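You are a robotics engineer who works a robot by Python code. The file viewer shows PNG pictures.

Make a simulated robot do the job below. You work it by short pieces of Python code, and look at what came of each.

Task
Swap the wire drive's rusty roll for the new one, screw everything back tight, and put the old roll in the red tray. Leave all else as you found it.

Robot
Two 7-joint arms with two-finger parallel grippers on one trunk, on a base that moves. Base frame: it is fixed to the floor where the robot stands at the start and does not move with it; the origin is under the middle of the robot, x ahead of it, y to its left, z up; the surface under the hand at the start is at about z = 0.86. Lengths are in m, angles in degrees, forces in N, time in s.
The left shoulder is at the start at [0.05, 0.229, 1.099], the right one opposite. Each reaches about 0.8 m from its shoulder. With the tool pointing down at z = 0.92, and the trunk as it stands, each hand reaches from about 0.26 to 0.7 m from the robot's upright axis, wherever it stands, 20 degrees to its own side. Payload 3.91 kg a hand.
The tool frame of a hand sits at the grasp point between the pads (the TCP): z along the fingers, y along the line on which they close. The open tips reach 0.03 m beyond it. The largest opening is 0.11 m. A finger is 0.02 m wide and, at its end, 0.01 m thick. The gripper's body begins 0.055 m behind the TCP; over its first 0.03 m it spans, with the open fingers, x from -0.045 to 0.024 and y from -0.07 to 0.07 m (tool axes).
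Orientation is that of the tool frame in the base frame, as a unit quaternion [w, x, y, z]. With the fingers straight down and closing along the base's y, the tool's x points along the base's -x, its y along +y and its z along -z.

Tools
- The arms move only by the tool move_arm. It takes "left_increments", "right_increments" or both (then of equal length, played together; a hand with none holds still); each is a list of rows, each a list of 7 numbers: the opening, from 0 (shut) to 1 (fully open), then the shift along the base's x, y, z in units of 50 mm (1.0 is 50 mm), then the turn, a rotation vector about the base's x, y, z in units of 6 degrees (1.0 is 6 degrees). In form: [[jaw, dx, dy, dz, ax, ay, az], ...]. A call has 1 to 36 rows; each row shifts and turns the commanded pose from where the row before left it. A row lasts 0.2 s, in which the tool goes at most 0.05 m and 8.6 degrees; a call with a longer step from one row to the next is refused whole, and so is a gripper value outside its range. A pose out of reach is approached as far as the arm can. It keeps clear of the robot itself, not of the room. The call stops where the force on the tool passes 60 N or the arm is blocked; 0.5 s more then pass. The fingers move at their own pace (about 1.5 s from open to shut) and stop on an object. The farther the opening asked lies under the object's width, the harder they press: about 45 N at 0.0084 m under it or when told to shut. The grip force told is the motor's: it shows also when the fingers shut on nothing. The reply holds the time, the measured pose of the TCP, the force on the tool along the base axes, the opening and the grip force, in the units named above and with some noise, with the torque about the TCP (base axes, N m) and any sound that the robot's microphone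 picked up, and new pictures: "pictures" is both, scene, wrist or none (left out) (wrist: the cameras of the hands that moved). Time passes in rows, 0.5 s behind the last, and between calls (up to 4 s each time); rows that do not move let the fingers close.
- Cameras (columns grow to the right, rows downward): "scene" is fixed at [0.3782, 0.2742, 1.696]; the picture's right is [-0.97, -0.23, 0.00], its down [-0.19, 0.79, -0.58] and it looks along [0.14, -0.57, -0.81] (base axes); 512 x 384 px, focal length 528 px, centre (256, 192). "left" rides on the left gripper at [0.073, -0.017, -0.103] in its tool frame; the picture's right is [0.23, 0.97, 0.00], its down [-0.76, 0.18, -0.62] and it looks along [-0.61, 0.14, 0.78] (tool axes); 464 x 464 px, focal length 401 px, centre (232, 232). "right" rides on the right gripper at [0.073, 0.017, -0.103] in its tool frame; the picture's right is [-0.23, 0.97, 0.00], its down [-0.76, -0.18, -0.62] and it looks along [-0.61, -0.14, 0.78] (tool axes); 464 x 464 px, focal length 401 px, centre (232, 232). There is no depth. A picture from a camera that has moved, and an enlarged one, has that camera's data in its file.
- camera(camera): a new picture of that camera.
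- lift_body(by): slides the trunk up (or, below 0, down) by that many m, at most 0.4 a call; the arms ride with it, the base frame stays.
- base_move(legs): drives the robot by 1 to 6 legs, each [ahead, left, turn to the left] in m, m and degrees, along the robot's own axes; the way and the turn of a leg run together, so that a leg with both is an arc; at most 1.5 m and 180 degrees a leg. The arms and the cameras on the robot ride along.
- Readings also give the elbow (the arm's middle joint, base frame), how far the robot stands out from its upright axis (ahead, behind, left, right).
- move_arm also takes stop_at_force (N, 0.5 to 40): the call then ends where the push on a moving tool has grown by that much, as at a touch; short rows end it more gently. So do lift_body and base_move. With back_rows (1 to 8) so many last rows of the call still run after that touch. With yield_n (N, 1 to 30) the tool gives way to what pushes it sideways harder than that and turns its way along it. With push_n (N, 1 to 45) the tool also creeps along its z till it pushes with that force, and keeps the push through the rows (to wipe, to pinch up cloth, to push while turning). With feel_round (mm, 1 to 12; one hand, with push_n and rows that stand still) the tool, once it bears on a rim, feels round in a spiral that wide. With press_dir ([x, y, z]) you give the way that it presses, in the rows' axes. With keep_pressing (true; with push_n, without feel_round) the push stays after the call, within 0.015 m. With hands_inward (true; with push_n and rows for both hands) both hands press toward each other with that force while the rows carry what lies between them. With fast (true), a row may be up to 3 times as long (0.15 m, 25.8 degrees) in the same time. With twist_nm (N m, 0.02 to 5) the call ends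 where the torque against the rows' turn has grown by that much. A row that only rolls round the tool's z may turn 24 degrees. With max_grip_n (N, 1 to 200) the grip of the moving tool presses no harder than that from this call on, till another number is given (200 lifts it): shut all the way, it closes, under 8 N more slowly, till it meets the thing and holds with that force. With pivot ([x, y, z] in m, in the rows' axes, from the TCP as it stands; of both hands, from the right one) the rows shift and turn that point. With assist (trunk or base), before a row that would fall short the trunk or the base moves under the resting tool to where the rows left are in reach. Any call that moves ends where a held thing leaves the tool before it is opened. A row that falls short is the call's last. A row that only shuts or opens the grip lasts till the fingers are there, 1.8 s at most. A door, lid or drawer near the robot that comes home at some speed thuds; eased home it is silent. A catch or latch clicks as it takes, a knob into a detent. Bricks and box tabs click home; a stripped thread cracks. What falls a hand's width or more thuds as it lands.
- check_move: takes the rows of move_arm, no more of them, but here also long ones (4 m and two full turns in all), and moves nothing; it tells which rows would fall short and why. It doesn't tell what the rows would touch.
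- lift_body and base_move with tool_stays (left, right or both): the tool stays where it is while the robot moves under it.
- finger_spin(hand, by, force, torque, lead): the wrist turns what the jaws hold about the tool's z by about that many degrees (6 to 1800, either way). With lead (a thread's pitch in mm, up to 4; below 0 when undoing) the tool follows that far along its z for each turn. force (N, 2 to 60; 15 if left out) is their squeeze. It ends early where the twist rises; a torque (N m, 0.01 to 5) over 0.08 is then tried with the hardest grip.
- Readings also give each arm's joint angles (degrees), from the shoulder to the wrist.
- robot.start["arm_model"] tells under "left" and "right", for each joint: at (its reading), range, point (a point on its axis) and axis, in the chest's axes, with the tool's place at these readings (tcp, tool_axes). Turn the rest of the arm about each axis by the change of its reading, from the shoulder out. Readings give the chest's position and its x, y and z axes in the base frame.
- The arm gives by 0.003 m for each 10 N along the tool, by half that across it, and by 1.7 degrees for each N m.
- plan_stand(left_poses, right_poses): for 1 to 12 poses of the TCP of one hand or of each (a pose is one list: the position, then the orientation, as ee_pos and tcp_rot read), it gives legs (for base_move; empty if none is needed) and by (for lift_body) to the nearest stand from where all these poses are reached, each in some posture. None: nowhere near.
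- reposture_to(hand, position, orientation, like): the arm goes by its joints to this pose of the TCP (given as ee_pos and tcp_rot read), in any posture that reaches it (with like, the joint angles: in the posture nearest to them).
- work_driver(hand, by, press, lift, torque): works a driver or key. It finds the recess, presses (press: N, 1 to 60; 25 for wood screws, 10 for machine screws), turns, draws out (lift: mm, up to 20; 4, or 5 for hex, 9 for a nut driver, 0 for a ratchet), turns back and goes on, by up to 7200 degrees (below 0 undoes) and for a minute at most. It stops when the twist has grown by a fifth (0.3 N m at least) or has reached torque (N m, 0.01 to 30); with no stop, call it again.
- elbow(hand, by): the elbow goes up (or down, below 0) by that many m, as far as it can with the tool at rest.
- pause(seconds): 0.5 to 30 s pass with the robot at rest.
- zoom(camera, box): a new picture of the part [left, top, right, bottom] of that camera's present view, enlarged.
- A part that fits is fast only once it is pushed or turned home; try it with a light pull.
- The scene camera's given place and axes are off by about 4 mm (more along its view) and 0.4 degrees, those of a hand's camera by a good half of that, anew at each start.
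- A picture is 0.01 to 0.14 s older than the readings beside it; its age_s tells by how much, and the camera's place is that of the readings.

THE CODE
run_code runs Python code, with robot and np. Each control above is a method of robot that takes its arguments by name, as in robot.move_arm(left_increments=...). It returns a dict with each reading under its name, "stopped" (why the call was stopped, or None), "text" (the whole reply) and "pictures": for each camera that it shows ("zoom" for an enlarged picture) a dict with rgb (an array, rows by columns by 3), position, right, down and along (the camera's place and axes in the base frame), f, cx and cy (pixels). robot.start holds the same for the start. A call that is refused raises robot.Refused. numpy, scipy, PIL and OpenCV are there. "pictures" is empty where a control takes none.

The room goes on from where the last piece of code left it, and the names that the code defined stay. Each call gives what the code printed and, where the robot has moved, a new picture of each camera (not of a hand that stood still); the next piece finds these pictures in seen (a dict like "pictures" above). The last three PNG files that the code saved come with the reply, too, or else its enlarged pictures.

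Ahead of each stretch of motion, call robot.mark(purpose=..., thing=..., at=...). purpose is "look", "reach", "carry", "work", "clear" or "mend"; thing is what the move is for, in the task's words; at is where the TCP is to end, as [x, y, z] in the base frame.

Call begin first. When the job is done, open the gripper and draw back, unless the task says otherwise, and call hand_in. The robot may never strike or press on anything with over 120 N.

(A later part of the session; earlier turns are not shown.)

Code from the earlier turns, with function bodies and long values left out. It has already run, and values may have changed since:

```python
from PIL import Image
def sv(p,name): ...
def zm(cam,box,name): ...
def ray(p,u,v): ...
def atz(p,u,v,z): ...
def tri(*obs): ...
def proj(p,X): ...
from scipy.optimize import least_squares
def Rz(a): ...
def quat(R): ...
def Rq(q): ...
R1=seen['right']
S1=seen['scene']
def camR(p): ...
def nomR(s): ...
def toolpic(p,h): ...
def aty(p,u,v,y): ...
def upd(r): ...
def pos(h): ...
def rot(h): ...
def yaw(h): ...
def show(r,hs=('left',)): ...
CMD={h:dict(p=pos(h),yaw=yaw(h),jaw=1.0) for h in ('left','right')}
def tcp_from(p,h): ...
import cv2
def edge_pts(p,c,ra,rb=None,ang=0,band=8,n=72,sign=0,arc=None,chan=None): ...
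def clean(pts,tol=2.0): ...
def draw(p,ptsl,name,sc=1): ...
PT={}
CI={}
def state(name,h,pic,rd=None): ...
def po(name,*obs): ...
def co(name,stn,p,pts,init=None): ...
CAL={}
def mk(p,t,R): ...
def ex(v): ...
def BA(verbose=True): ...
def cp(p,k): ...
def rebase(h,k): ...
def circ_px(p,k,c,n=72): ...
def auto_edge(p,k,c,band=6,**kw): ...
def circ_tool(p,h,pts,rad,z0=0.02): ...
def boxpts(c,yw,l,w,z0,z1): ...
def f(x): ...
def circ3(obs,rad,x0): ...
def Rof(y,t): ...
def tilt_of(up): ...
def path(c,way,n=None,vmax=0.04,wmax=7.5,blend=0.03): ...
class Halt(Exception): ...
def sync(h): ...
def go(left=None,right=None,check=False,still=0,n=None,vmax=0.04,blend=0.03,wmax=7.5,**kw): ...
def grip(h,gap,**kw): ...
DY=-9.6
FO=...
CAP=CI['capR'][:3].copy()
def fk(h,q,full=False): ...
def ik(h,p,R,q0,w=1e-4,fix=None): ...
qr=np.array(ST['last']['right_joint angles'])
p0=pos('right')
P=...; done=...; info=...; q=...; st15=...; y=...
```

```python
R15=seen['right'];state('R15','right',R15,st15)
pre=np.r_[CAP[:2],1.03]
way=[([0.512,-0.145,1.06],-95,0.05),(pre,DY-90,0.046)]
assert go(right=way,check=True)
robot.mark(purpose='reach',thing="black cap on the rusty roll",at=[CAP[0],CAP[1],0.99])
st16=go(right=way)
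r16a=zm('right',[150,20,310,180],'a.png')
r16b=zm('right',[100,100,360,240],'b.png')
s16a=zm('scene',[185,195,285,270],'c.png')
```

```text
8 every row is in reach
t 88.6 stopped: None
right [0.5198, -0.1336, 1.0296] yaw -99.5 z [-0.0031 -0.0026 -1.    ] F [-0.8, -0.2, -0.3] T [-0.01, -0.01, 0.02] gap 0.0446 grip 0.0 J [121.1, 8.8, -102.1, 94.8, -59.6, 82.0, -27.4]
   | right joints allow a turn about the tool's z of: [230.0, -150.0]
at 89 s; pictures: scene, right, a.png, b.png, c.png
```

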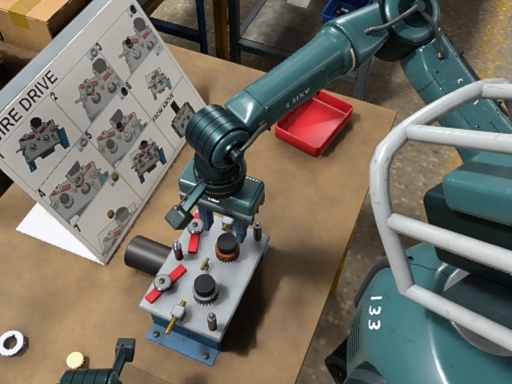

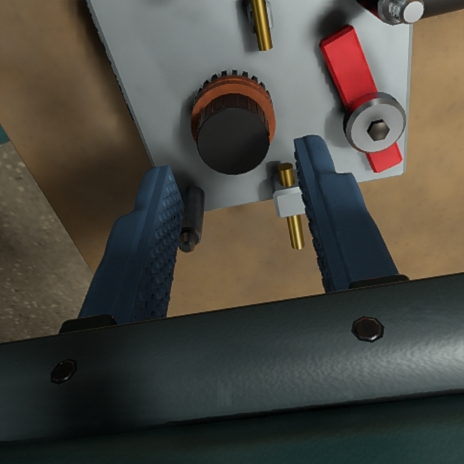

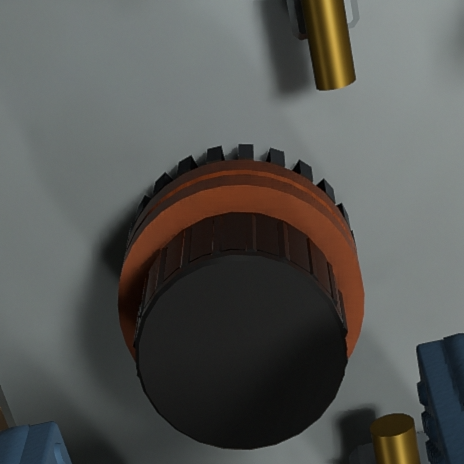

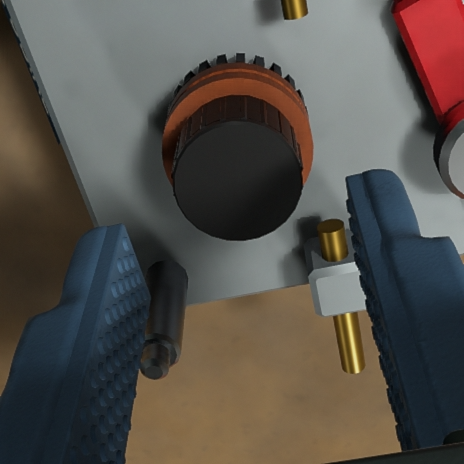

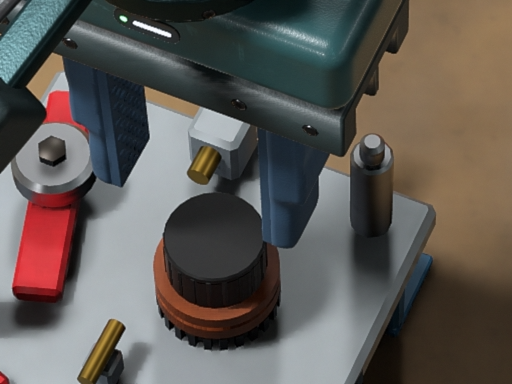

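```python
R16=seen['right'];state('R16','right',R16,st16)
r16c=zm('right',[300,0,464,164],'d.png')
FO+=[('right',None,r16a,55.5,421,.0446,1,-1),('right',None,r16a,415.5,346,.0446,1,1),('right',None,r16b,152,295,.0446,-1,-1),
     ('scene','R16',s16a,123,187,.0446,1,1),('scene','R16',s16a,149,139,.0446,-1,1),('scene','R16',s16a,262,240,.0446,1,-1)]
po('tubeRi',('R16',r16a,392.5,425));po('pinR',('R16',r16b,153.5,371.5));po('hexR',('R16',R16,378.8,131.5));po('stud',('R16',R16,413.5,11.5))
BA(False)
ea=clean(edge_pts(r16a,(241,353),102,95,band=4),1.5);co('capR','R16',r16a,ea)
eb=auto_edge(r16c,'R16',CI['washR'],4);co('washR','R16',r16c,eb)
BA()
p,R=CAL['tp']['R16'];print(p,R[:,2],'cap in tool',R.T@(CI['capR'][:3]-p))
c=CI['capR']
draw(r16a,[ea]+[circ_px(r16a,'R16',[c[0],c[1],z,rr]) for z,rr in ((0.957,0.016),(0.957,0.02),(0.945,0.02))],'a.png',2);draw(r16c,[eb],'b.png')
```

```text
cost 98.23232675411 bad: [('capRL6', np.float64(2.2))]
cost 104.15255155718916 bad: [('capRL6', np.float64(2.6))]
scene [ 0.001  -0.0035 -0.0016 -0.0003  0.0041 -0.0044] +- [2.5522 2.5416 2.2353]
left [ 0.0016  0.0007  0.005  -0.0021  0.0024 -0.003 ] +- [0.2827 0.5067 0.623 ]
right [-0.0015 -0.0025 -0.0018 -0.0009  0.0014 -0.0013] +- [0.4675 0.5817 0.6213]
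fin [0.0097 0.0009 0.0298] +- [0.0656 0.1    0.6315]
('p', 'pinL') [ 0.506  -0.0045  0.9835] +- [0.428  0.3859 1.0469]
('p', 'pinR') [ 0.4771 -0.1722  0.9833] +- [0.3797 0.6061 1.1958]
('p', 'tubeLi') [ 0.5578 -0.0287  0.9494] +- [0.4356 0.4555 1.0353]
('p', 'tubeLo') [0.5662 0.0257 0.9505] +- [0.5427 0.4792 1.1771]
('p', 'tubeRi') [ 0.5337 -0.1666  0.95  ] +- [0.3152 0.5551 1.1442]
('p', 'tubeRo') [ 0.5248 -0.2205  0.9494] +- [0.6875 0.7389 1.406 ]
('p', 'hexR') [ 0.5805 -0.1605  0.9583] +- [0.3232 0.4909 1.1074]
('p', 'hexL') [ 0.5994 -0.0501  0.9581] +- [0.4594 0.3739 1.1293]
('p', 'bolt1') [0.5153 0.0179 0.8669] +- [0.8255 0.7585 2.159 ]
('p', 'bolt2') [0.6041 0.0025 0.8671] +- [0.9909 0.7949 2.1984]
('p', 'gFR') [ 0.5872 -0.2028  0.9802] +- [1.119  1.567  2.5856]
('p', 'gNR') [ 0.4635 -0.1818  0.9799] +- [0.638  1.8729 3.7783]
('p', 'tubeMl') [ 0.5475 -0.0869  0.9501] +- [0.2902 0.2923 1.0173]
('p', 'stud') [ 0.5921 -0.1058  0.9893] +- [0.3056 0.2813 0.9582]
('c', 'nut') [ 0.5921 -0.1055  0.996   0.0125] +- [0.3152 0.2478 0.8578]
('c', 'capR') [ 0.5184 -0.1332  0.9739  0.0157] +- [0.2437 0.2719 0.8363]
('c', 'washR') [ 0.5804 -0.1606  0.9555  0.0119] +- [0.3233 0.4576 1.1419]
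('c', 'washL') [ 0.5999 -0.0495  0.9543  0.0121] +- [0.6835 0.5636 1.6187]
('c', 'capL') [ 0.5321 -0.0545  0.9733  0.0158] +- [0.2476 0.2468 0.8435]
[ 0.5195 -0.1332  1.0306] [-0.0034 -0.0024 -1.    ] cap in tool [-0.     -0.001   0.0567]
at 89 s; pictures: d.png, a.png, b.png
```

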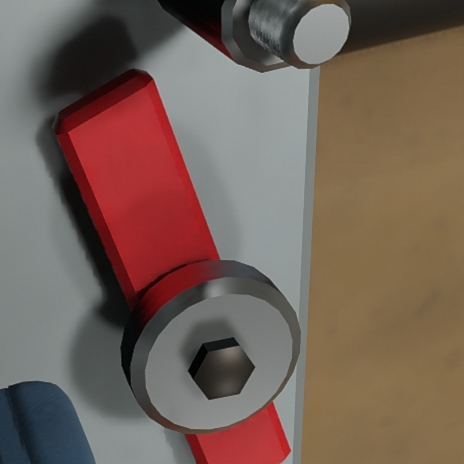

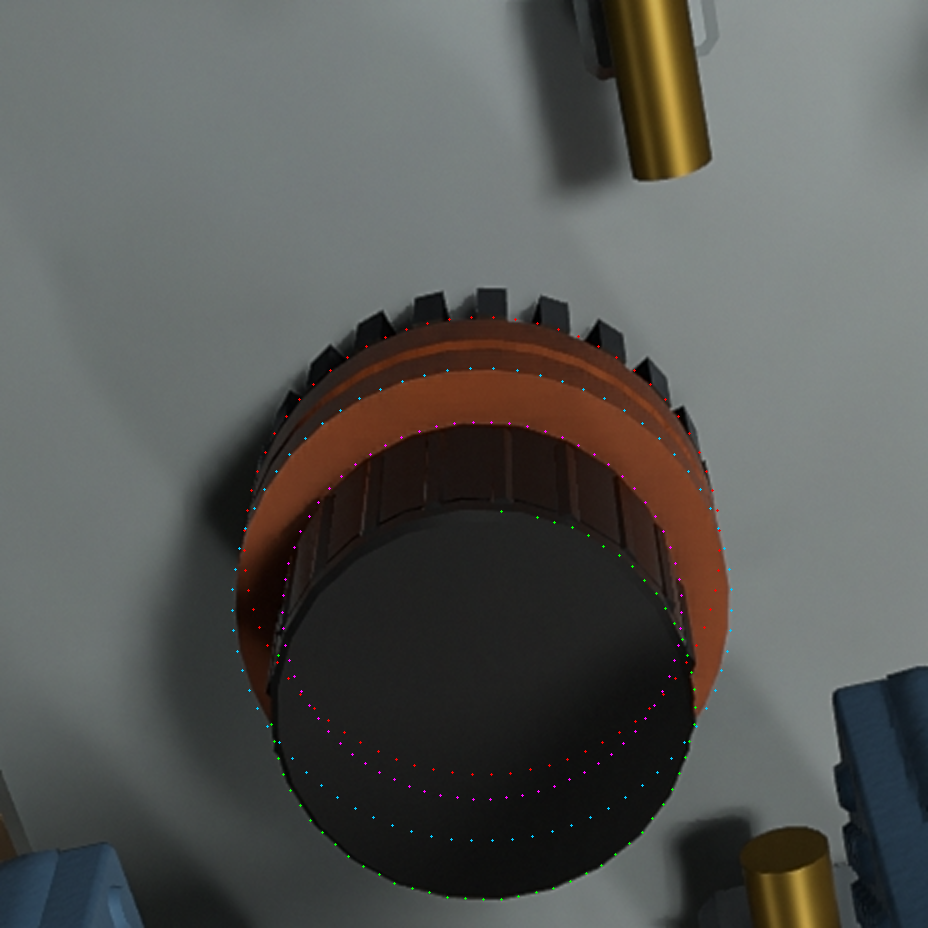

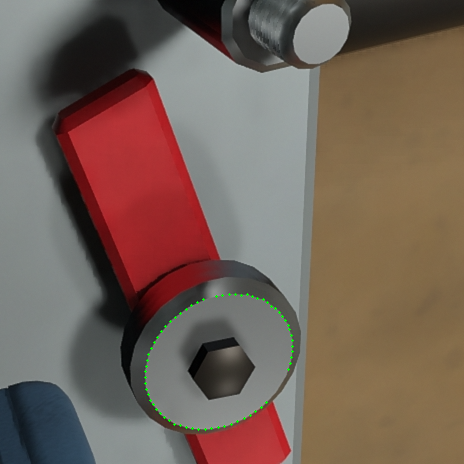

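```python
rebase('right','R16');CAP=CI['capR'][:3].copy()
CMD['right']['t']=tilt_of(-R[:,2])
st17=go(right=[([CAP[0],CAP[1],0.9905],None,0.044,(0,0))],vmax=0.02)
r17a=zm('right',[150,110,310,270],'a.png');R17=robot.camera(camera='right')['pictures']['right']
r17c=zm('right',[310,40,464,194],'b.png')
```

```text
cmd offset [ 0.0012 -0.0001  0.0006]
t 89.8 stopped: None
right [0.5173, -0.1337, 0.9911] yaw -99.4 z [ 0.0028 -0.0002 -1.    ] F [0.9, -0.1, 0.6] T [0.01, -0.01, 0.02] gap 0.0446 grip 0.1 J [117.9, 9.1, -104.7, 98.6, -63.8, 77.1, -24.9]
   | right joints allow a turn about the tool's z of: [230.0, -150.0]
at 90 s; pictures: scene, right, a.png, b.png
```

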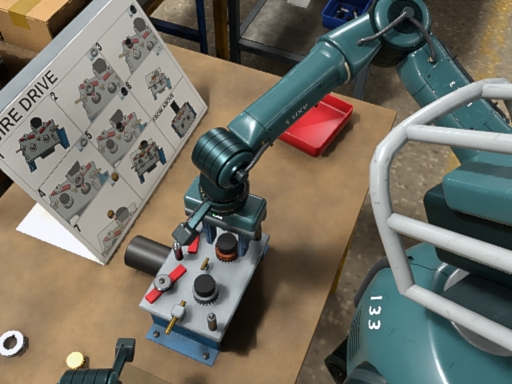

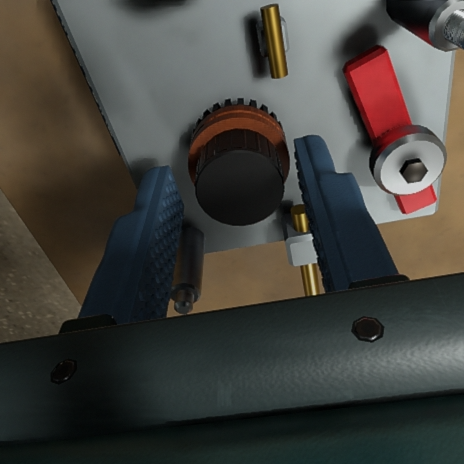

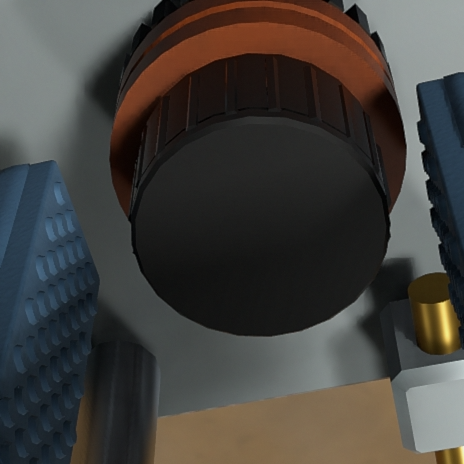

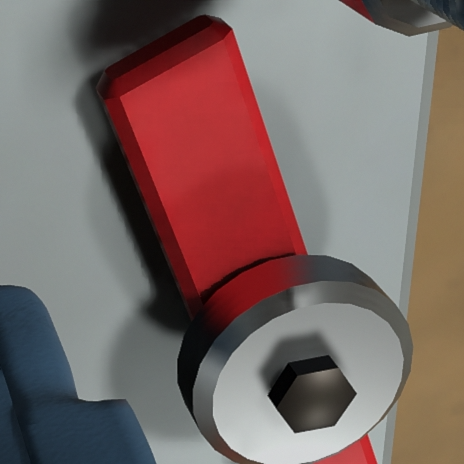

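```python
state('R17','right',R17,st17)
ea=clean(edge_pts(r17a,(261,226),126,109,band=4),1.5);co('capR','R17',r17a,ea)
po('tubeRi',('R17',r17a,430,287.5));po('hexR',('R17',r17c,316,400));po('pinR',('R17',R17,183,308))
BA(False)
eb=auto_edge(r17c,'R17',CI['washR'],4,sign=-1);co('washR','R17',r17c,eb);BA(False)
p,R=CAL['tp']['R17'];print(p,R[:,2],'cap in tool',R.T@(CI['capR'][:3]-p),CI['capR'],CAL['d']['right'])
```

```text
cost 109.69301127441223 bad: [('tubeRiS', np.float64(2.2)), ('capRL6', np.float64(2.7))]
cost 110.33826815819307 bad: [('tubeRiS', np.float64(2.2)), ('capRL6', np.float64(2.7))]
[ 0.5168 -0.1335  0.991 ] [ 0.0038  0.0004 -1.    ] cap in tool [0.0007 0.0015 0.017 ] [ 0.5185 -0.1331  0.9739  0.0157] [-0.0015 -0.0024 -0.0016 -0.0003  0.0013 -0.0017]
at 90 s; pictures: none, as the robot has not moved
```

```python
rebase('right','R17');CAP=CI['capR'][:3].copy()
st18=go(right=[([CAP[0]-0.0001,CAP[1],0.9908],None,0.036)],n=2)
r18a=zm('right',[150,110,310,270],'a.png')
def tool_circ_px(p,h,c,n=72):
    t=np.linspace(0,2*np.pi,n,endpoint=False);return proj(mk(p,*CAL['mt'][h]),np.c_[c[0]+c[3]*np.cos(t),c[1]+c[3]*np.sin(t),np.full(n,c[2])])
def in_tool(p,h,c,bands=(12,4),**kw):
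    c=np.array(c,float)
    for b in bands:
        (cx,cy),(a,b_),an=cv2.fitEllipse(tool_circ_px(p,h,c).astype(np.float32))
        e=clean(edge_pts(p,(cx-.5,cy-.5),a/2,b_/2,an,band=b,**kw),1.5)
        c[:3],sd=circ_tool(p,h,e,c[3],c[2])
    return c,sd,e
c,sd,e=in_tool(r18a,'right',[0.0003,0.0005,0.017,0.0157],bands=(7,3));print(c,sd);draw(r18a,[e,tool_circ_px(r18a,'right',[0,0,0.017,0.0157])],'a.png',2)
```

```text
cmd offset [-0.0016 -0.0004  0.0005]
t 90.6 stopped: None
right [0.5188, -0.1329, 0.9906] yaw -99.4 z [ 0.0056 -0.0005 -1.    ] F [1.0, 0.3, -0.5] T [0.03, 0.02, -0.01] gap 0.0362 grip 0.1 J [117.8, 8.8, -104.7, 98.0, -63.8, 77.2, -25.1]
   | right joints allow a turn about the tool's z of: [230.0, -150.0]
[0.0003 0.0004 0.0166 0.0157] 4.500805425192484e-05
at 91 s; pictures: scene, right, a.png
```

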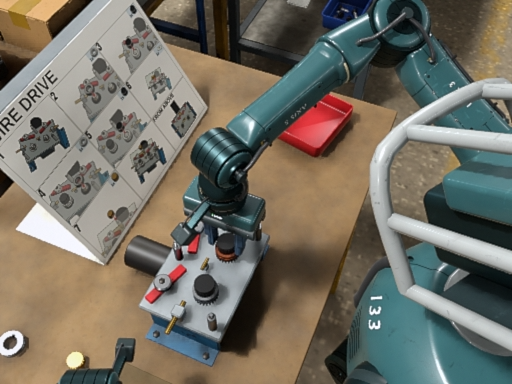

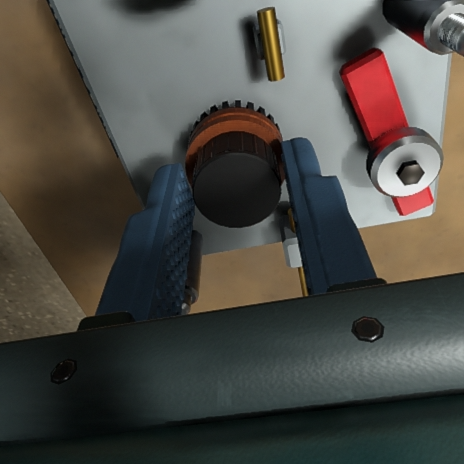

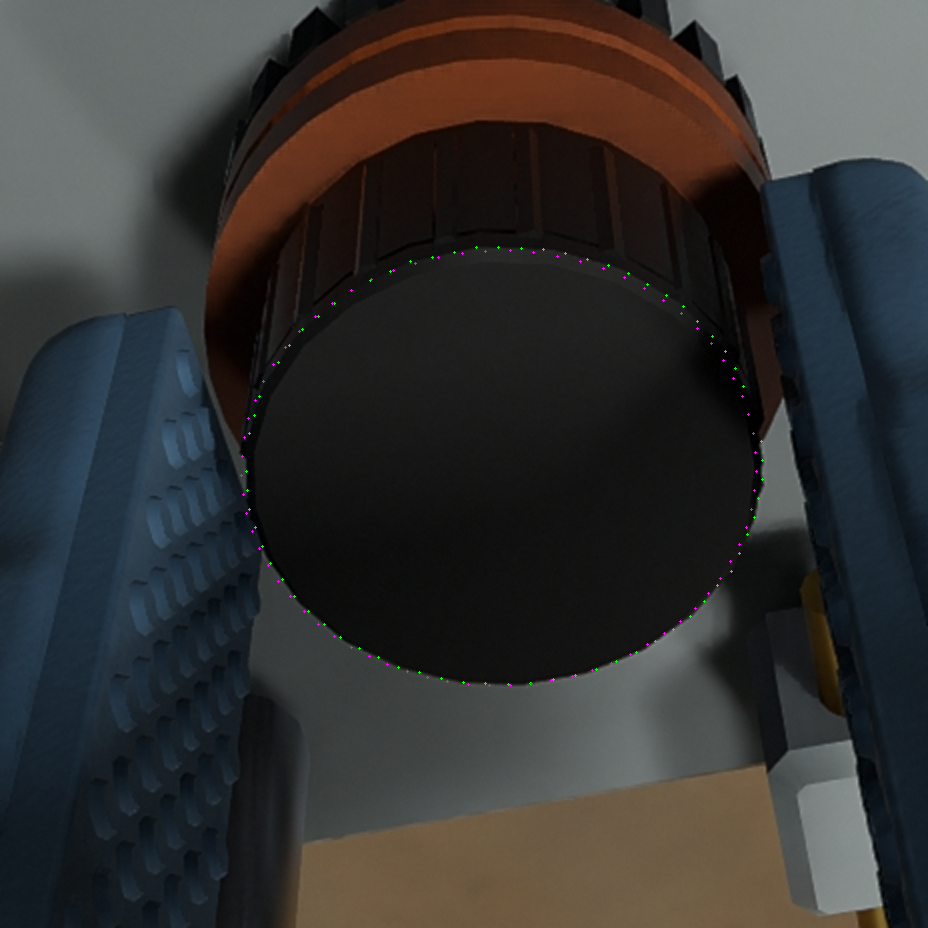

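```python
CAP_GRIP=dict(cmd=dict(CMD['right']),rd=st18)
robot.mark(purpose='work',thing="black cap on the rusty roll: unscrew",at=[CAP[0],CAP[1],0.998])
st19=upd(robot.finger_spin(hand='right',by=-1800,force=25,torque=1.0,lead=-1.25)); show(st19,('right',))
r19a=zm('right',[150,100,310,260],'a.png')
s19a=zm('scene',[185,205,271,270],'b.png')
```

```text
t 136.5 stopped: it has come off its thread and is still held
right [0.5193, -0.1329, 0.9972] yaw 31.8 z [-0.0157  0.0039 -0.9999] F [0.3, 0.3, -0.9] T [0.0, 0.0, 0.03] gap 0.0304 grip 21.4 J [95.3, 9.6, -79.8, 96.8, -82.4, 100.6, -150.7]
   | fingers rolled: -1210.0
   | strokes: 8
   | stopped: it has come off its thread and is still held
at 137 s; pictures: scene, right, a.png, b.png
```

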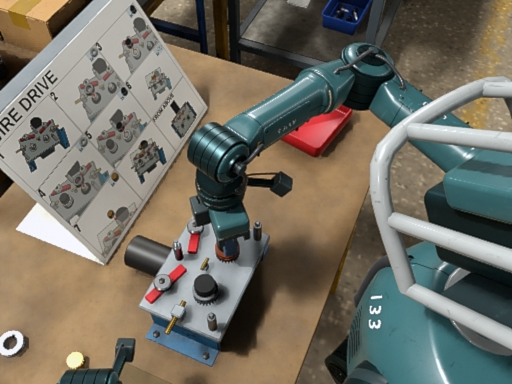

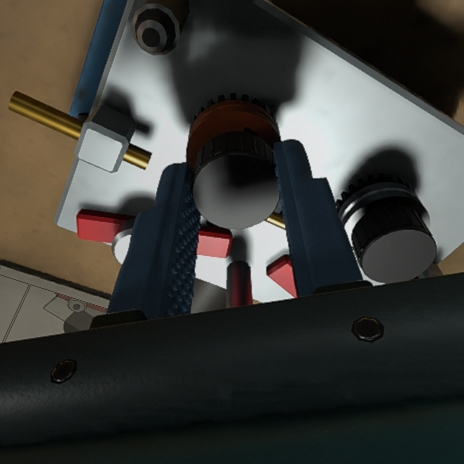

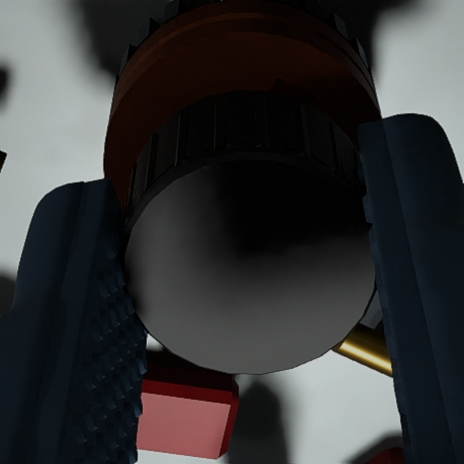

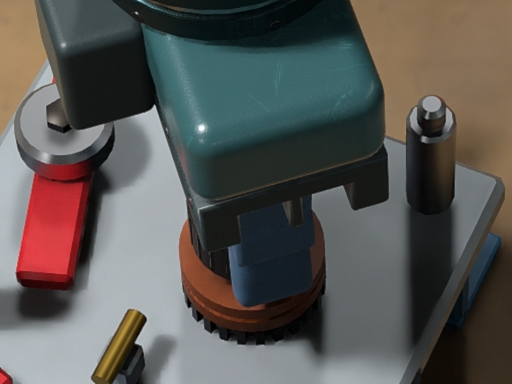

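```python
R19=seen['right'];state('R19','right',R19,st19)
CMD['right'].update(yaw=31.8,jaw=0.0);sync('right');CAP_OFF=dict(cmd=dict(CMD['right']),rd=st19)
CAP_T=np.array([0.46,-0.30])
robot.mark(purpose='carry',thing="black cap, to the table",at=[*CAP_T,0.894])
st20=go(right=[(CMD['right']['p']+[0,0,0.018],None,None)],n=5,stop_at_force=8,max_grip_n=25)
r20a=zm('right',[150,80,310,240],'a.png')
Image.fromarray((255*(r20a['rgb']/255.)**0.5).astype(np.uint8)).save('a.png')
```

```text
t 138.0 stopped: None
right [0.5179, -0.1335, 1.0159] yaw 31.8 z [-0.0157  0.0039 -0.9999] F [0.4, 0.3, -1.6] T [-0.02, -0.01, -0.03] gap 0.0304 grip 21.6 J [99.7, 9.7, -81.3, 95.8, -78.3, 99.4, -151.4]
   | right joints allow a turn about the tool's z of: [360.0, -20.0]
at 138 s; pictures: scene, right, a.png
```

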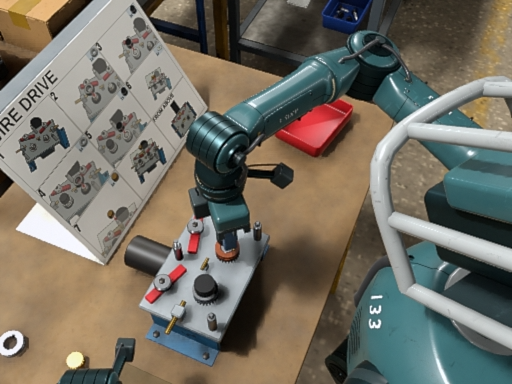

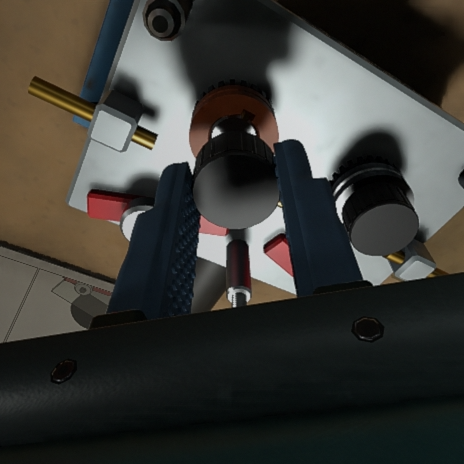

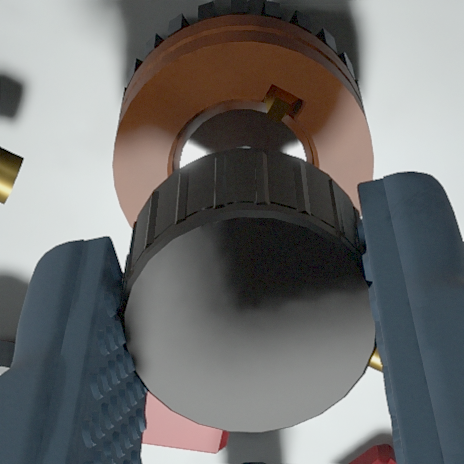

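```python
R20=seen['right'];state('R20','right',R20,st20)
r20b=zm('right',[190,70,280,160],'d.png');r20c=zm('right',[20,0,200,180],'d.png');r20d=zm('right',[310,140,440,270],'d.png')
CAP_T=np.array([0.48,-0.30])
p0=CMD['right']['p'].copy()
way=[(np.r_[p0[:2],1.045],None,None),([*CAP_T,1.04],-5,None,(0,0)),([*CAP_T,0.902],DY,None,(0,0))]
assert go(right=way,check=True,vmax=0.028,blend=0.04)
go(right=way,vmax=0.028,blend=0.04)
st21=go(right=[(CMD['right']['p']+[0,0,-0.012],None,None)],n=8,stop_at_force=2.5)
r21a=zm('right',[150,100,310,260],'a.png')
s21a=zm('scene',[185,215,271,280],'b.png')
```

```text
14 every row is in reach
t 141.2 stopped: None
right [0.4804, -0.3002, 0.9049] yaw -9.3 z [-0.004   0.0003 -1.    ] F [0.4, 0.6, 0.1] T [-0.04, -0.01, -0.01] gap 0.0304 grip 21.3 J [91.0, 39.2, -92.3, 109.0, -89.5, 88.3, -128.2]
   | right joints allow a turn about the tool's z of: [300.0, -40.0]
t 143.1 stopped: stopped in row 7 (right hand): the force on the tool changed by as much as was asked; the commanded pose now lies on the row's line, as far along as the tool got
right [0.4772, -0.2997, 0.895] yaw -9.3 z [-0.004   0.0003 -1.    ] F [0.8, -0.6, 0.6] T [0.01, 0.0, -0.01] gap 0.0304 grip 21.7 J [90.1, 39.1, -92.8, 108.9, -90.6, 87.5, -128.0]
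   | right joints allow a turn about the tool's z of: [300.0, -40.0]
   | stopped in row 7 (right hand): the force on the tool changed by as much as was asked; the commanded pose now lies on the row's line, as far along as the tool got
at 143 s; pictures: scene, right, d.png, a.png, b.png
```

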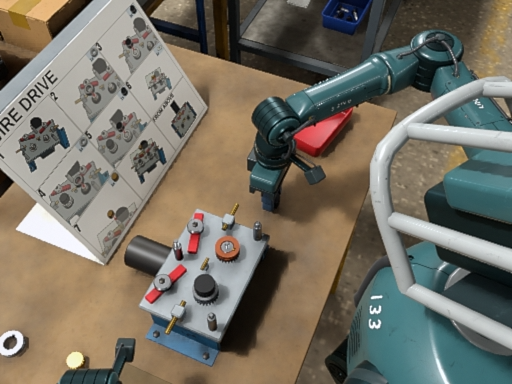

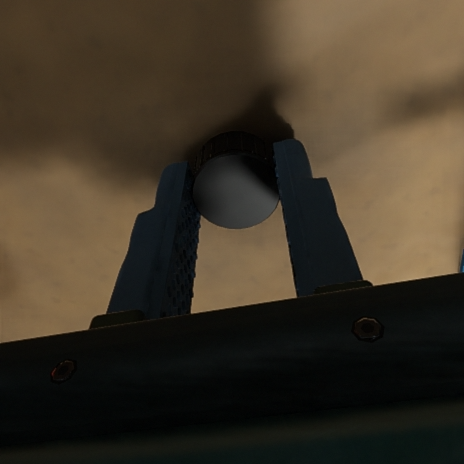

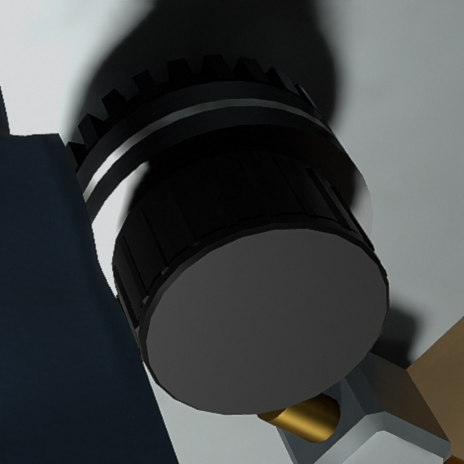

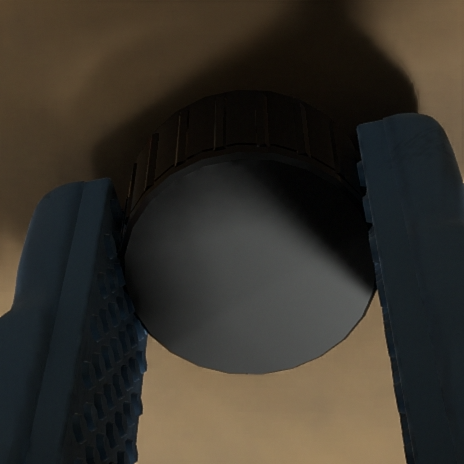

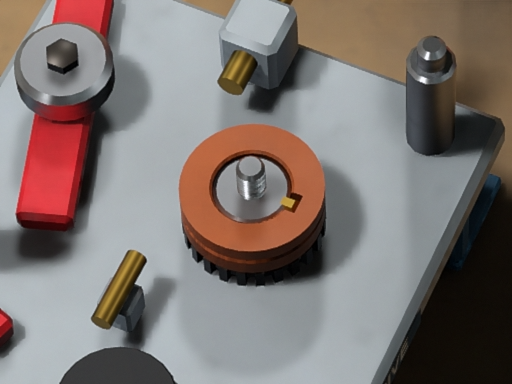

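```python
CAP_DOWN=dict(cmd=dict(CMD['right']),rd=st21)
robot.mark(purpose='clear',thing="black cap",at=list(pos('right')))
st22=grip('right',0.044)
R22=robot.camera(camera='right')['pictures']['right'];r22a=zm('right',[150,100,310,260],'d.png')
p0=CMD['right']['p'].copy()
way=[(np.r_[p0[:2]+[0,0.0],1.04],None,0.048,(0,0)),([*CAP[:2],1.045],DY,0.05),([*CAP[:2],1.0],DY,0.05)]
assert go(right=way,check=True,blend=0.05)
robot.mark(purpose='reach',thing="rusty roll",at=[CAP[0],CAP[1],0.977])
st23=go(right=way,blend=0.05,vmax=0.035)
r23a=zm('right',[165,85,305,225],'a.png')
r23b=zm('right',[20,30,200,210],'b.png')
```

```text
t 143.7 stopped: None
right [0.4772, -0.2997, 0.8949] yaw -9.3 z [-0.004   0.0003 -1.    ] F [0.6, -0.7, -0.4] T [-0.03, -0.01, 0.03] gap 0.0441 grip 0.0 J [90.1, 39.1, -92.8, 109.0, -90.6, 87.5, -128.0]
   | left_mean force: [-0.41, -0.02, -0.07]
   | right_mean force: [0.01, 0.28, -0.3]
   | right joints allow a turn about the tool's z of: [300.0, -40.0]
10 every row is in reach
t 146.5 stopped: None
right [0.5194, -0.1346, 0.999] yaw -9.8 z [ 0.0023  0.0038 -1.    ] F [0.2, 0.3, -0.4] T [-0.02, 0.02, -0.04] gap 0.0502 grip 0.1 J [101.3, 10.6, -86.1, 97.4, -78.3, 94.2, -109.9]
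   | right joints allow a turn about the tool's z of: [320.0, -60.0]
at 146 s; pictures: scene, right, d.png, a.png, b.png
```

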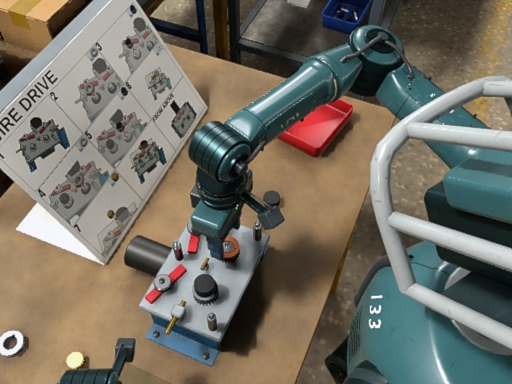

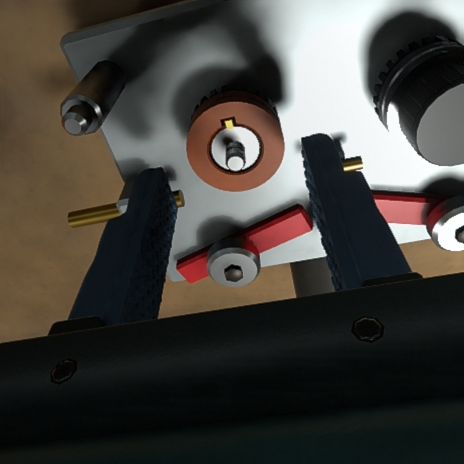

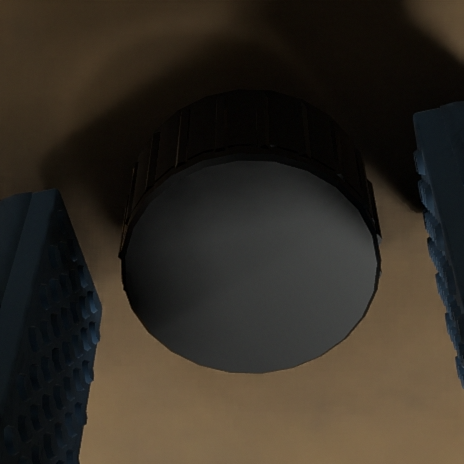

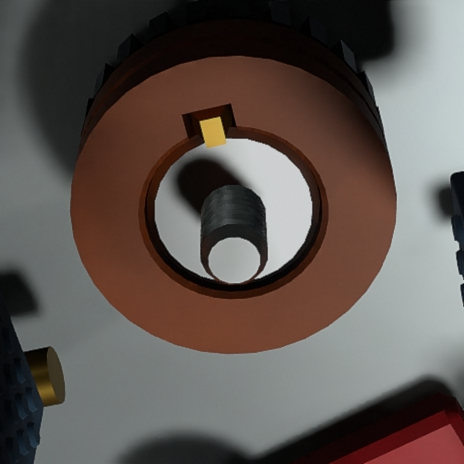

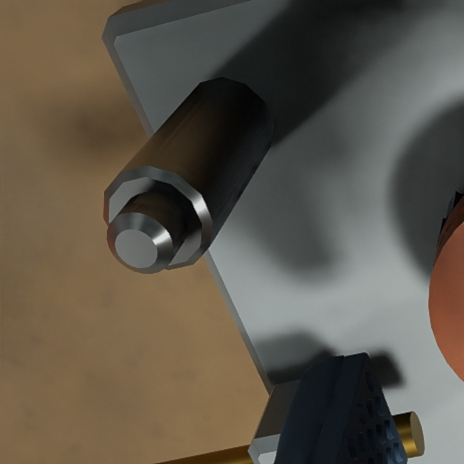

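```python
R23=seen['right'];state('R23','right',R23,st23)
po('pinR',('R23',r23b,136,249));po('tubeRi',('R23',r23a,55.5,375));po('hexR',('R23',R23,233.5,274.5))
po('studR',('R23',r23a,233.5,260),('S',s21a,250.5,167))
PT['studR']=np.array([*CAP[:2],0.963])
BA(False)
ea=auto_edge(r23a,'R23',[*CAP[:2],0.957,0.02],10,chan=[1,-0.5,-0.7]);co('rollR','R23',r23a,ea,[*CAP[:2],0.957,0.02])
eb=auto_edge(s21a,'S',[*CAP[:2],0.957,0.02],4,chan=[1,-0.5,-0.7]);co('rollR','S',s21a,eb)
ec_=edge_pts(r16a,(241,302),123,117,band=4,chan=[1,-0.5,-0.7],sign=-1,arc=[(-165,15)]);co('rollR','R16',r16a,ec_)
BA(False);print(CI['rollR'],CI['capR'],PT['studR'],CAL['d']['right'])
p,R=CAL['tp']['R23'];print(p,R[:,2],'roll in tool',R.T@(CI['rollR'][:3]-p))
P=cp(r23a,'R23');C=CI['rollR']
es=clean(edge_pts(r23a,(234,210),79,72,band=4,sign=-1),1.2)
for z in (0.953,0.954,0.955,0.956):
    X=np.array([atz(P,*q,z) for q in es]);s=least_squares(lambda c:np.linalg.norm(X[:,:2]-c[:2],axis=1)-c[2],[*C[:2],0.01],x_scale=1e-3)
    K=np.array([atz(P,*q,z) for q in [(199.5,121),(220.5,117),(226,143),(205.5,147.5)]])[:,:2]-s.x[:2]
    print(z,s.x,'key dir',np.degrees(np.arctan2(*K.mean(0)[::-1])),'w',np.linalg.norm(K[0]-K[1]),'r',np.linalg.norm(K,axis=1))
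K=np.array([atz(P,*q,C[2]) for q in [(182,114),(231.5,103)]])[:,:2]-C[:2];print('keyway',np.degrees(np.arctan2(*K.mean(0)[::-1])),np.linalg.norm(K[0]-K[1]),np.linalg.norm(K.mean(0)))
print('bore',np.linalg.norm(atz(P,139,212,C[2])-atz(P,328,208,C[2])),np.linalg.norm(atz(P,146,212,C[2]-.001)-atz(P,321,208,C[2]-.001)))
draw(r23a,[ea,es],'a.png',2)
```

```text
cost 116.22991050183411 bad: [('tubeRiS', np.float64(2.4)), ('capRL6', np.float64(2.7))]
cost 123.92262088038534 bad: [('tubeRiS', np.float64(2.7)), ('capRL6', np.float64(2.7))]
[ 0.5181 -0.1337  0.9546  0.02  ] [ 0.5183 -0.1332  0.9736  0.0157] [ 0.5183 -0.134   0.9649] [-0.0012 -0.0023 -0.0017  0.     -0.0004 -0.0023]
[ 0.5201 -0.1348  0.9997] [ 0.0042  0.0024 -1.    ] roll in tool [0.0023 0.0005 0.0451]
0.953 [ 0.5184 -0.1339  0.0097] key dir 170.44499398691985 w 0.0025247098614767996 r [0.0126 0.0125 0.0092 0.0093]
0.954 [ 0.5179 -0.1337  0.0097] key dir 170.44499361903138 w 0.002507803617043419 r [0.0125 0.0124 0.0092 0.0092]
0.955 [ 0.5174 -0.1335  0.0096] key dir 170.4449937484919 w 0.0024908973726100432 r [0.0124 0.0124 0.0091 0.0091]
0.956 [ 0.5169 -0.1333  0.0096] key dir 170.44499375089364 w 0.0024739911281766403 r [0.0124 0.0123 0.009  0.0091]
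keyway 170.26047321958882 0.005897321558235149 0.014198504883337279
bore 0.023057211336831085 0.021494519760420175
at 146 s; pictures: a.png
```

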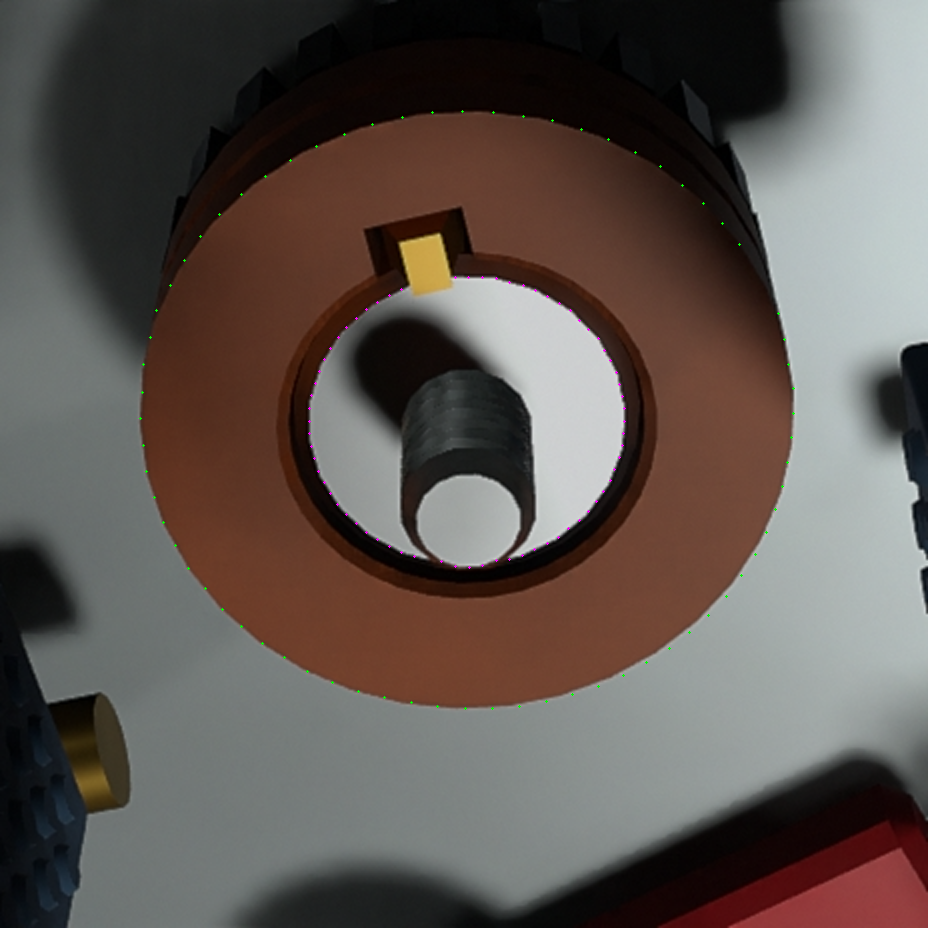

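```python
rebase('right','R23');SH=np.array([0.5183,-0.1334])
st24=go(right=[([*SH,0.9755],DY,0.046)],vmax=0.012)
r24a=zm('right',[150,100,320,270],'a.png')
c,sd,e=in_tool(r24a,'right',[0,0,0.02,0.02],bands=(20,4),chan=[1,-0.5,-0.7],sign=-1);print(c,sd);draw(r24a,[e],'a.png')
```

```text
cmd offset [ 0.0016 -0.0017 -0.0003]
t 147.5 stopped: None
right [0.5187, -0.1319, 0.9757] yaw -9.8 z [ 0.0023  0.0038 -1.    ] F [0.9, -0.5, 0.0] T [0.0, -0.02, -0.02] gap 0.0473 grip 0.1 J [99.9, 10.8, -88.8, 98.9, -80.0, 91.3, -109.1]
   | right joints allow a turn about the tool's z of: [320.0, -60.0]
[ 0.     -0.0007  0.0214  0.02  ] 5.597148903185894e-05
at 148 s; pictures: scene, right, a.png
```

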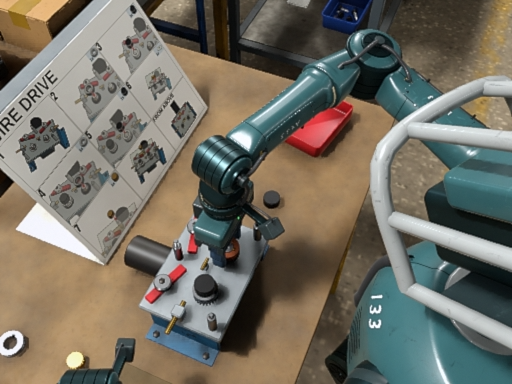

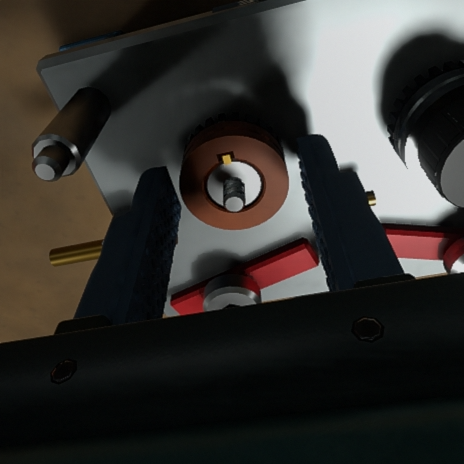

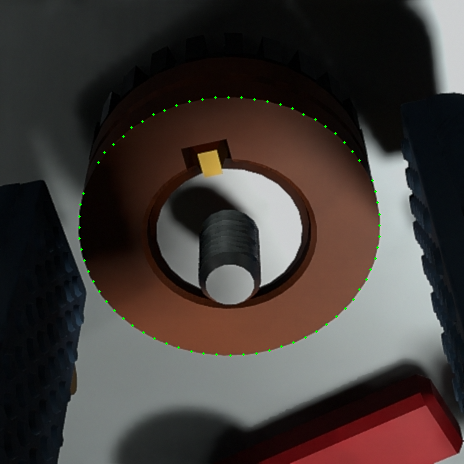

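```python
R24=seen['right'];state('R24','right',R24,st24);co('rollR','R24',r24a,e)
r=upd(robot.move_arm(right_increments=[[0,-0.0001/.05,-0.0006/.05,-0.0007/.05,0,0,0]]+[[0]*7]*4,max_grip_n=30));show(r,('right',))
CMD['right']['p']=CMD['right']['p']+[-0.0001,-0.0006,-0.0007];CMD['right']['jaw']=0.0
assert 0.036<r['right_finger_gap']<0.041 and r['right_grasp_force']>15
ROLL_GRIP=r
tc=[tri((cp(S1,'S'),*a),(cp(R1,'R1'),*b))[0] for a,b in [((276,127),(275,106)),((315,149),(118,158)),((353,106),(166,244)),((312,87),(305,208))]]
print(np.array(tc));TRAY=np.mean(tc,0);print(TRAY)
robot.mark(purpose='carry',thing="rusty roll, to the red tray",at=[TRAY[0],TRAY[1],0.896])
st25=go(right=[(CMD['right']['p']+[0,0,0.028],None,None)],n=6,stop_at_force=15)
r25a=zm('right',[150,80,320,250],'a.png')
```

```text
t 149.1 stopped: None
right [0.5192, -0.1334, 0.9755] yaw -9.8 z [ 0.0023  0.0038 -1.    ] F [-0.6, -0.4, 0.4] T [0.0, -0.01, 0.01] gap 0.0382 grip 26.0 J [99.8, 10.9, -88.8, 98.7, -80.1, 91.3, -109.4]
   | left_mean force: [0.05, -0.17, -0.27]
   | right_mean force: [0.02, -0.1, -0.24]
   | right joints allow a turn about the tool's z of: [320.0, -60.0]
[[ 0.4626 -0.4442  0.8863]
 [ 0.445  -0.8243  0.4393]
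 [ 0.3738 -0.482   1.0113]
 [ 0.4317 -0.4358  1.031 ]]
[ 0.4283 -0.5466  0.842 ]
t 150.8 stopped: None
right [0.5188, -0.1341, 1.0036] yaw -9.8 z [ 0.0023  0.0038 -1.    ] F [-0.1, 0.1, -1.0] T [-0.01, -0.03, -0.01] gap 0.0382 grip 26.3 J [102.3, 10.6, -86.4, 97.3, -77.4, 94.0, -109.9]
   | right joints allow a turn about the tool's z of: [320.0, -60.0]
at 151 s; pictures: scene, right, a.png
```

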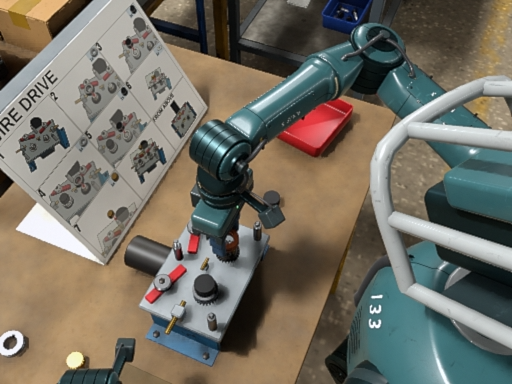

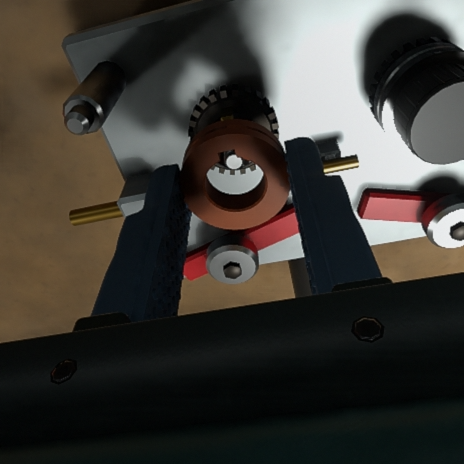

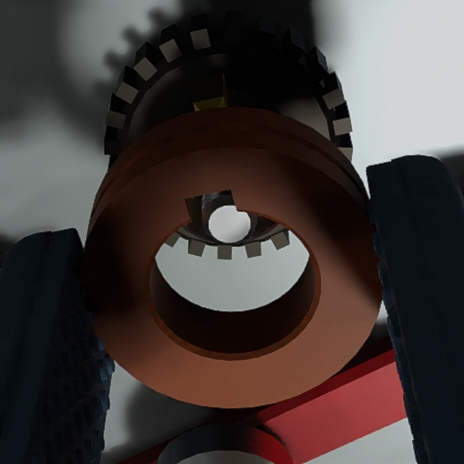

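```python
a=np.array([atz(cp(S1,'S'),*q,0.886) for q in [(276,127),(315,149),(353,106),(312,87)]]);print(a,a.mean(0))
b=np.array([atz(cp(R1,'R1'),*q,0.886) for q in [(275,106),(118,158),(166,244),(305,208)]]);print(b,b.mean(0))
c=np.array([atz(cp(R15,'R15'),*q,0.886) for q in [(175,190),(261,253),(88,279)]]);print(c)
rt=zm('scene',[265,75,365,165],'a.png')
draw(R1,[proj(cp(R1,'R1'),a)],'b.png',2)
```

```text
[[ 0.5079 -0.4721  0.886 ]
 [ 0.4185 -0.4321  0.886 ]
 [ 0.3593 -0.5721  0.886 ]
 [ 0.4555 -0.6091  0.886 ]] [ 0.4353 -0.5213  0.886 ]
[[ 0.4139 -0.4297  0.886 ]
 [ 0.3612 -0.5649  0.886 ]
 [ 0.4588 -0.6054  0.886 ]
 [ 0.5148 -0.4684  0.886 ]] [ 0.4372 -0.5171  0.886 ]
[[ 0.4131 -0.4314  0.886 ]
 [ 0.5121 -0.472   0.886 ]
 [ 0.358  -0.569   0.886 ]]
at 151 s; pictures: a.png, b.png
```

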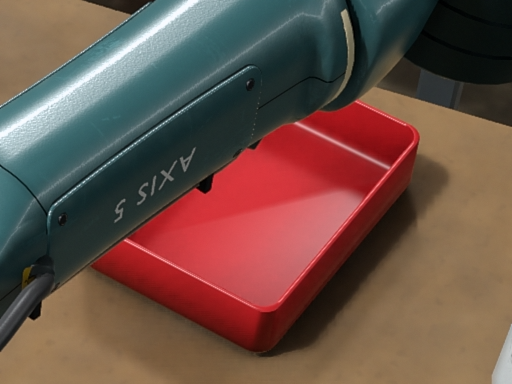

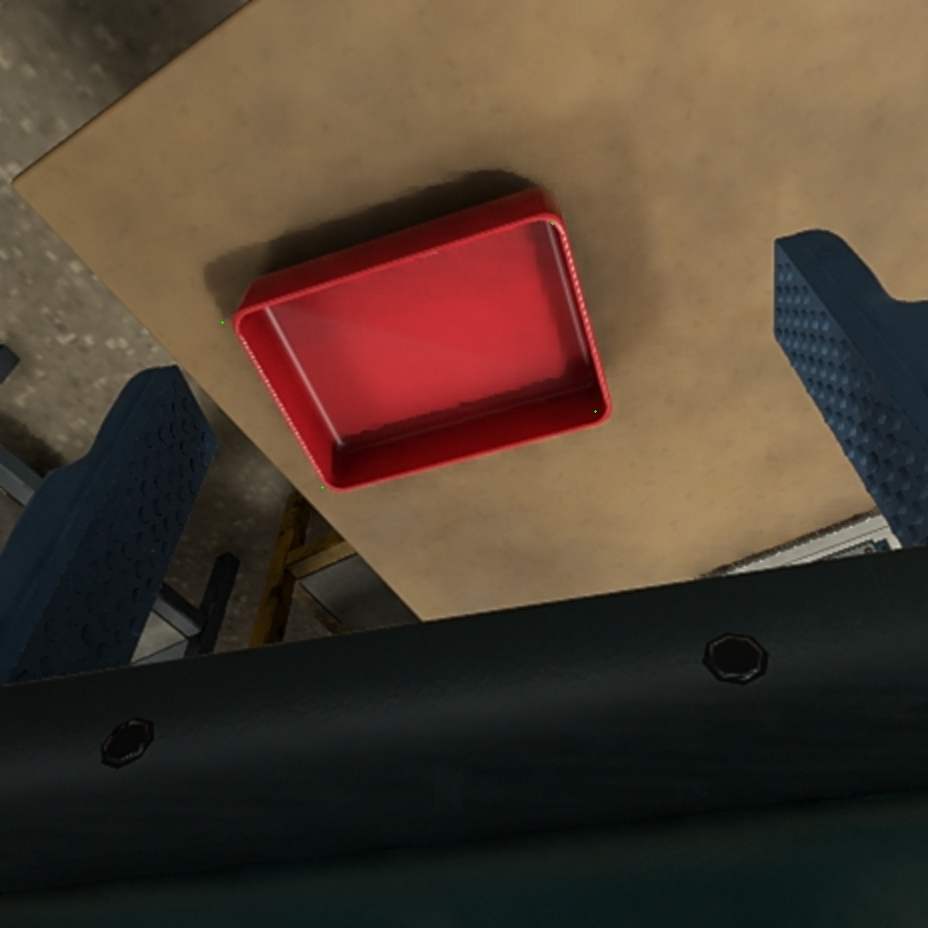

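```python
TRAY=np.array([0.438,-0.512])
p0=CMD['right']['p'].copy()
way=[(np.r_[p0[:2],1.05],None,None),([0.49,-0.28,1.045],-20,None),([*TRAY,0.99],-42,None),([*TRAY,0.906],-42,None)]
assert go(right=way,check=True,vmax=0.03,blend=0.05)
robot.mark(purpose='carry',thing="rusty roll, to the red tray",at=[TRAY[0],TRAY[1],0.897])
go(right=way,vmax=0.03,blend=0.05)
st26=go(right=[(CMD['right']['p']+[0,0,-0.015],None,None)],n=9,stop_at_force=2.5)
s26a=zm('scene',[185,215,271,280],'a.png')
s26b=zm('scene',[0,312,86,377],'b.png')
```

```text
19 every row is in reach
t 155.0 stopped: None
right [0.4382, -0.5118, 0.905] yaw -42.1 z [ 0.0042 -0.0059 -1.    ] F [0.1, -0.5, -0.9] T [0.01, -0.01, 0.0] gap 0.0382 grip 26.5 J [90.3, 60.1, -91.2, 93.3, -90.2, 88.9, -132.1]
   | right joints allow a turn about the tool's z of: [300.0, -40.0]
t 157.1 stopped: stopped in row 8 (right hand): the force on the tool changed by as much as was asked; the commanded pose now lies on the row's line, as far along as the tool got
right [0.4377, -0.5107, 0.897] yaw -42.1 z [ 0.0056 -0.0022 -1.    ] F [-0.3, -0.4, 0.1] T [0.02, -0.02, -0.04] gap 0.0382 grip 26.2 J [90.0, 60.1, -92.6, 93.3, -90.4, 87.2, -132.0]
   | right joints allow a turn about the tool's z of: [300.0, -40.0]
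   | stopped in row 8 (right hand): the force on the tool changed by as much as was asked; the commanded pose now lies on the row's line, as far along as the tool got
at 157 s; pictures: scene, right, a.png, b.png
```

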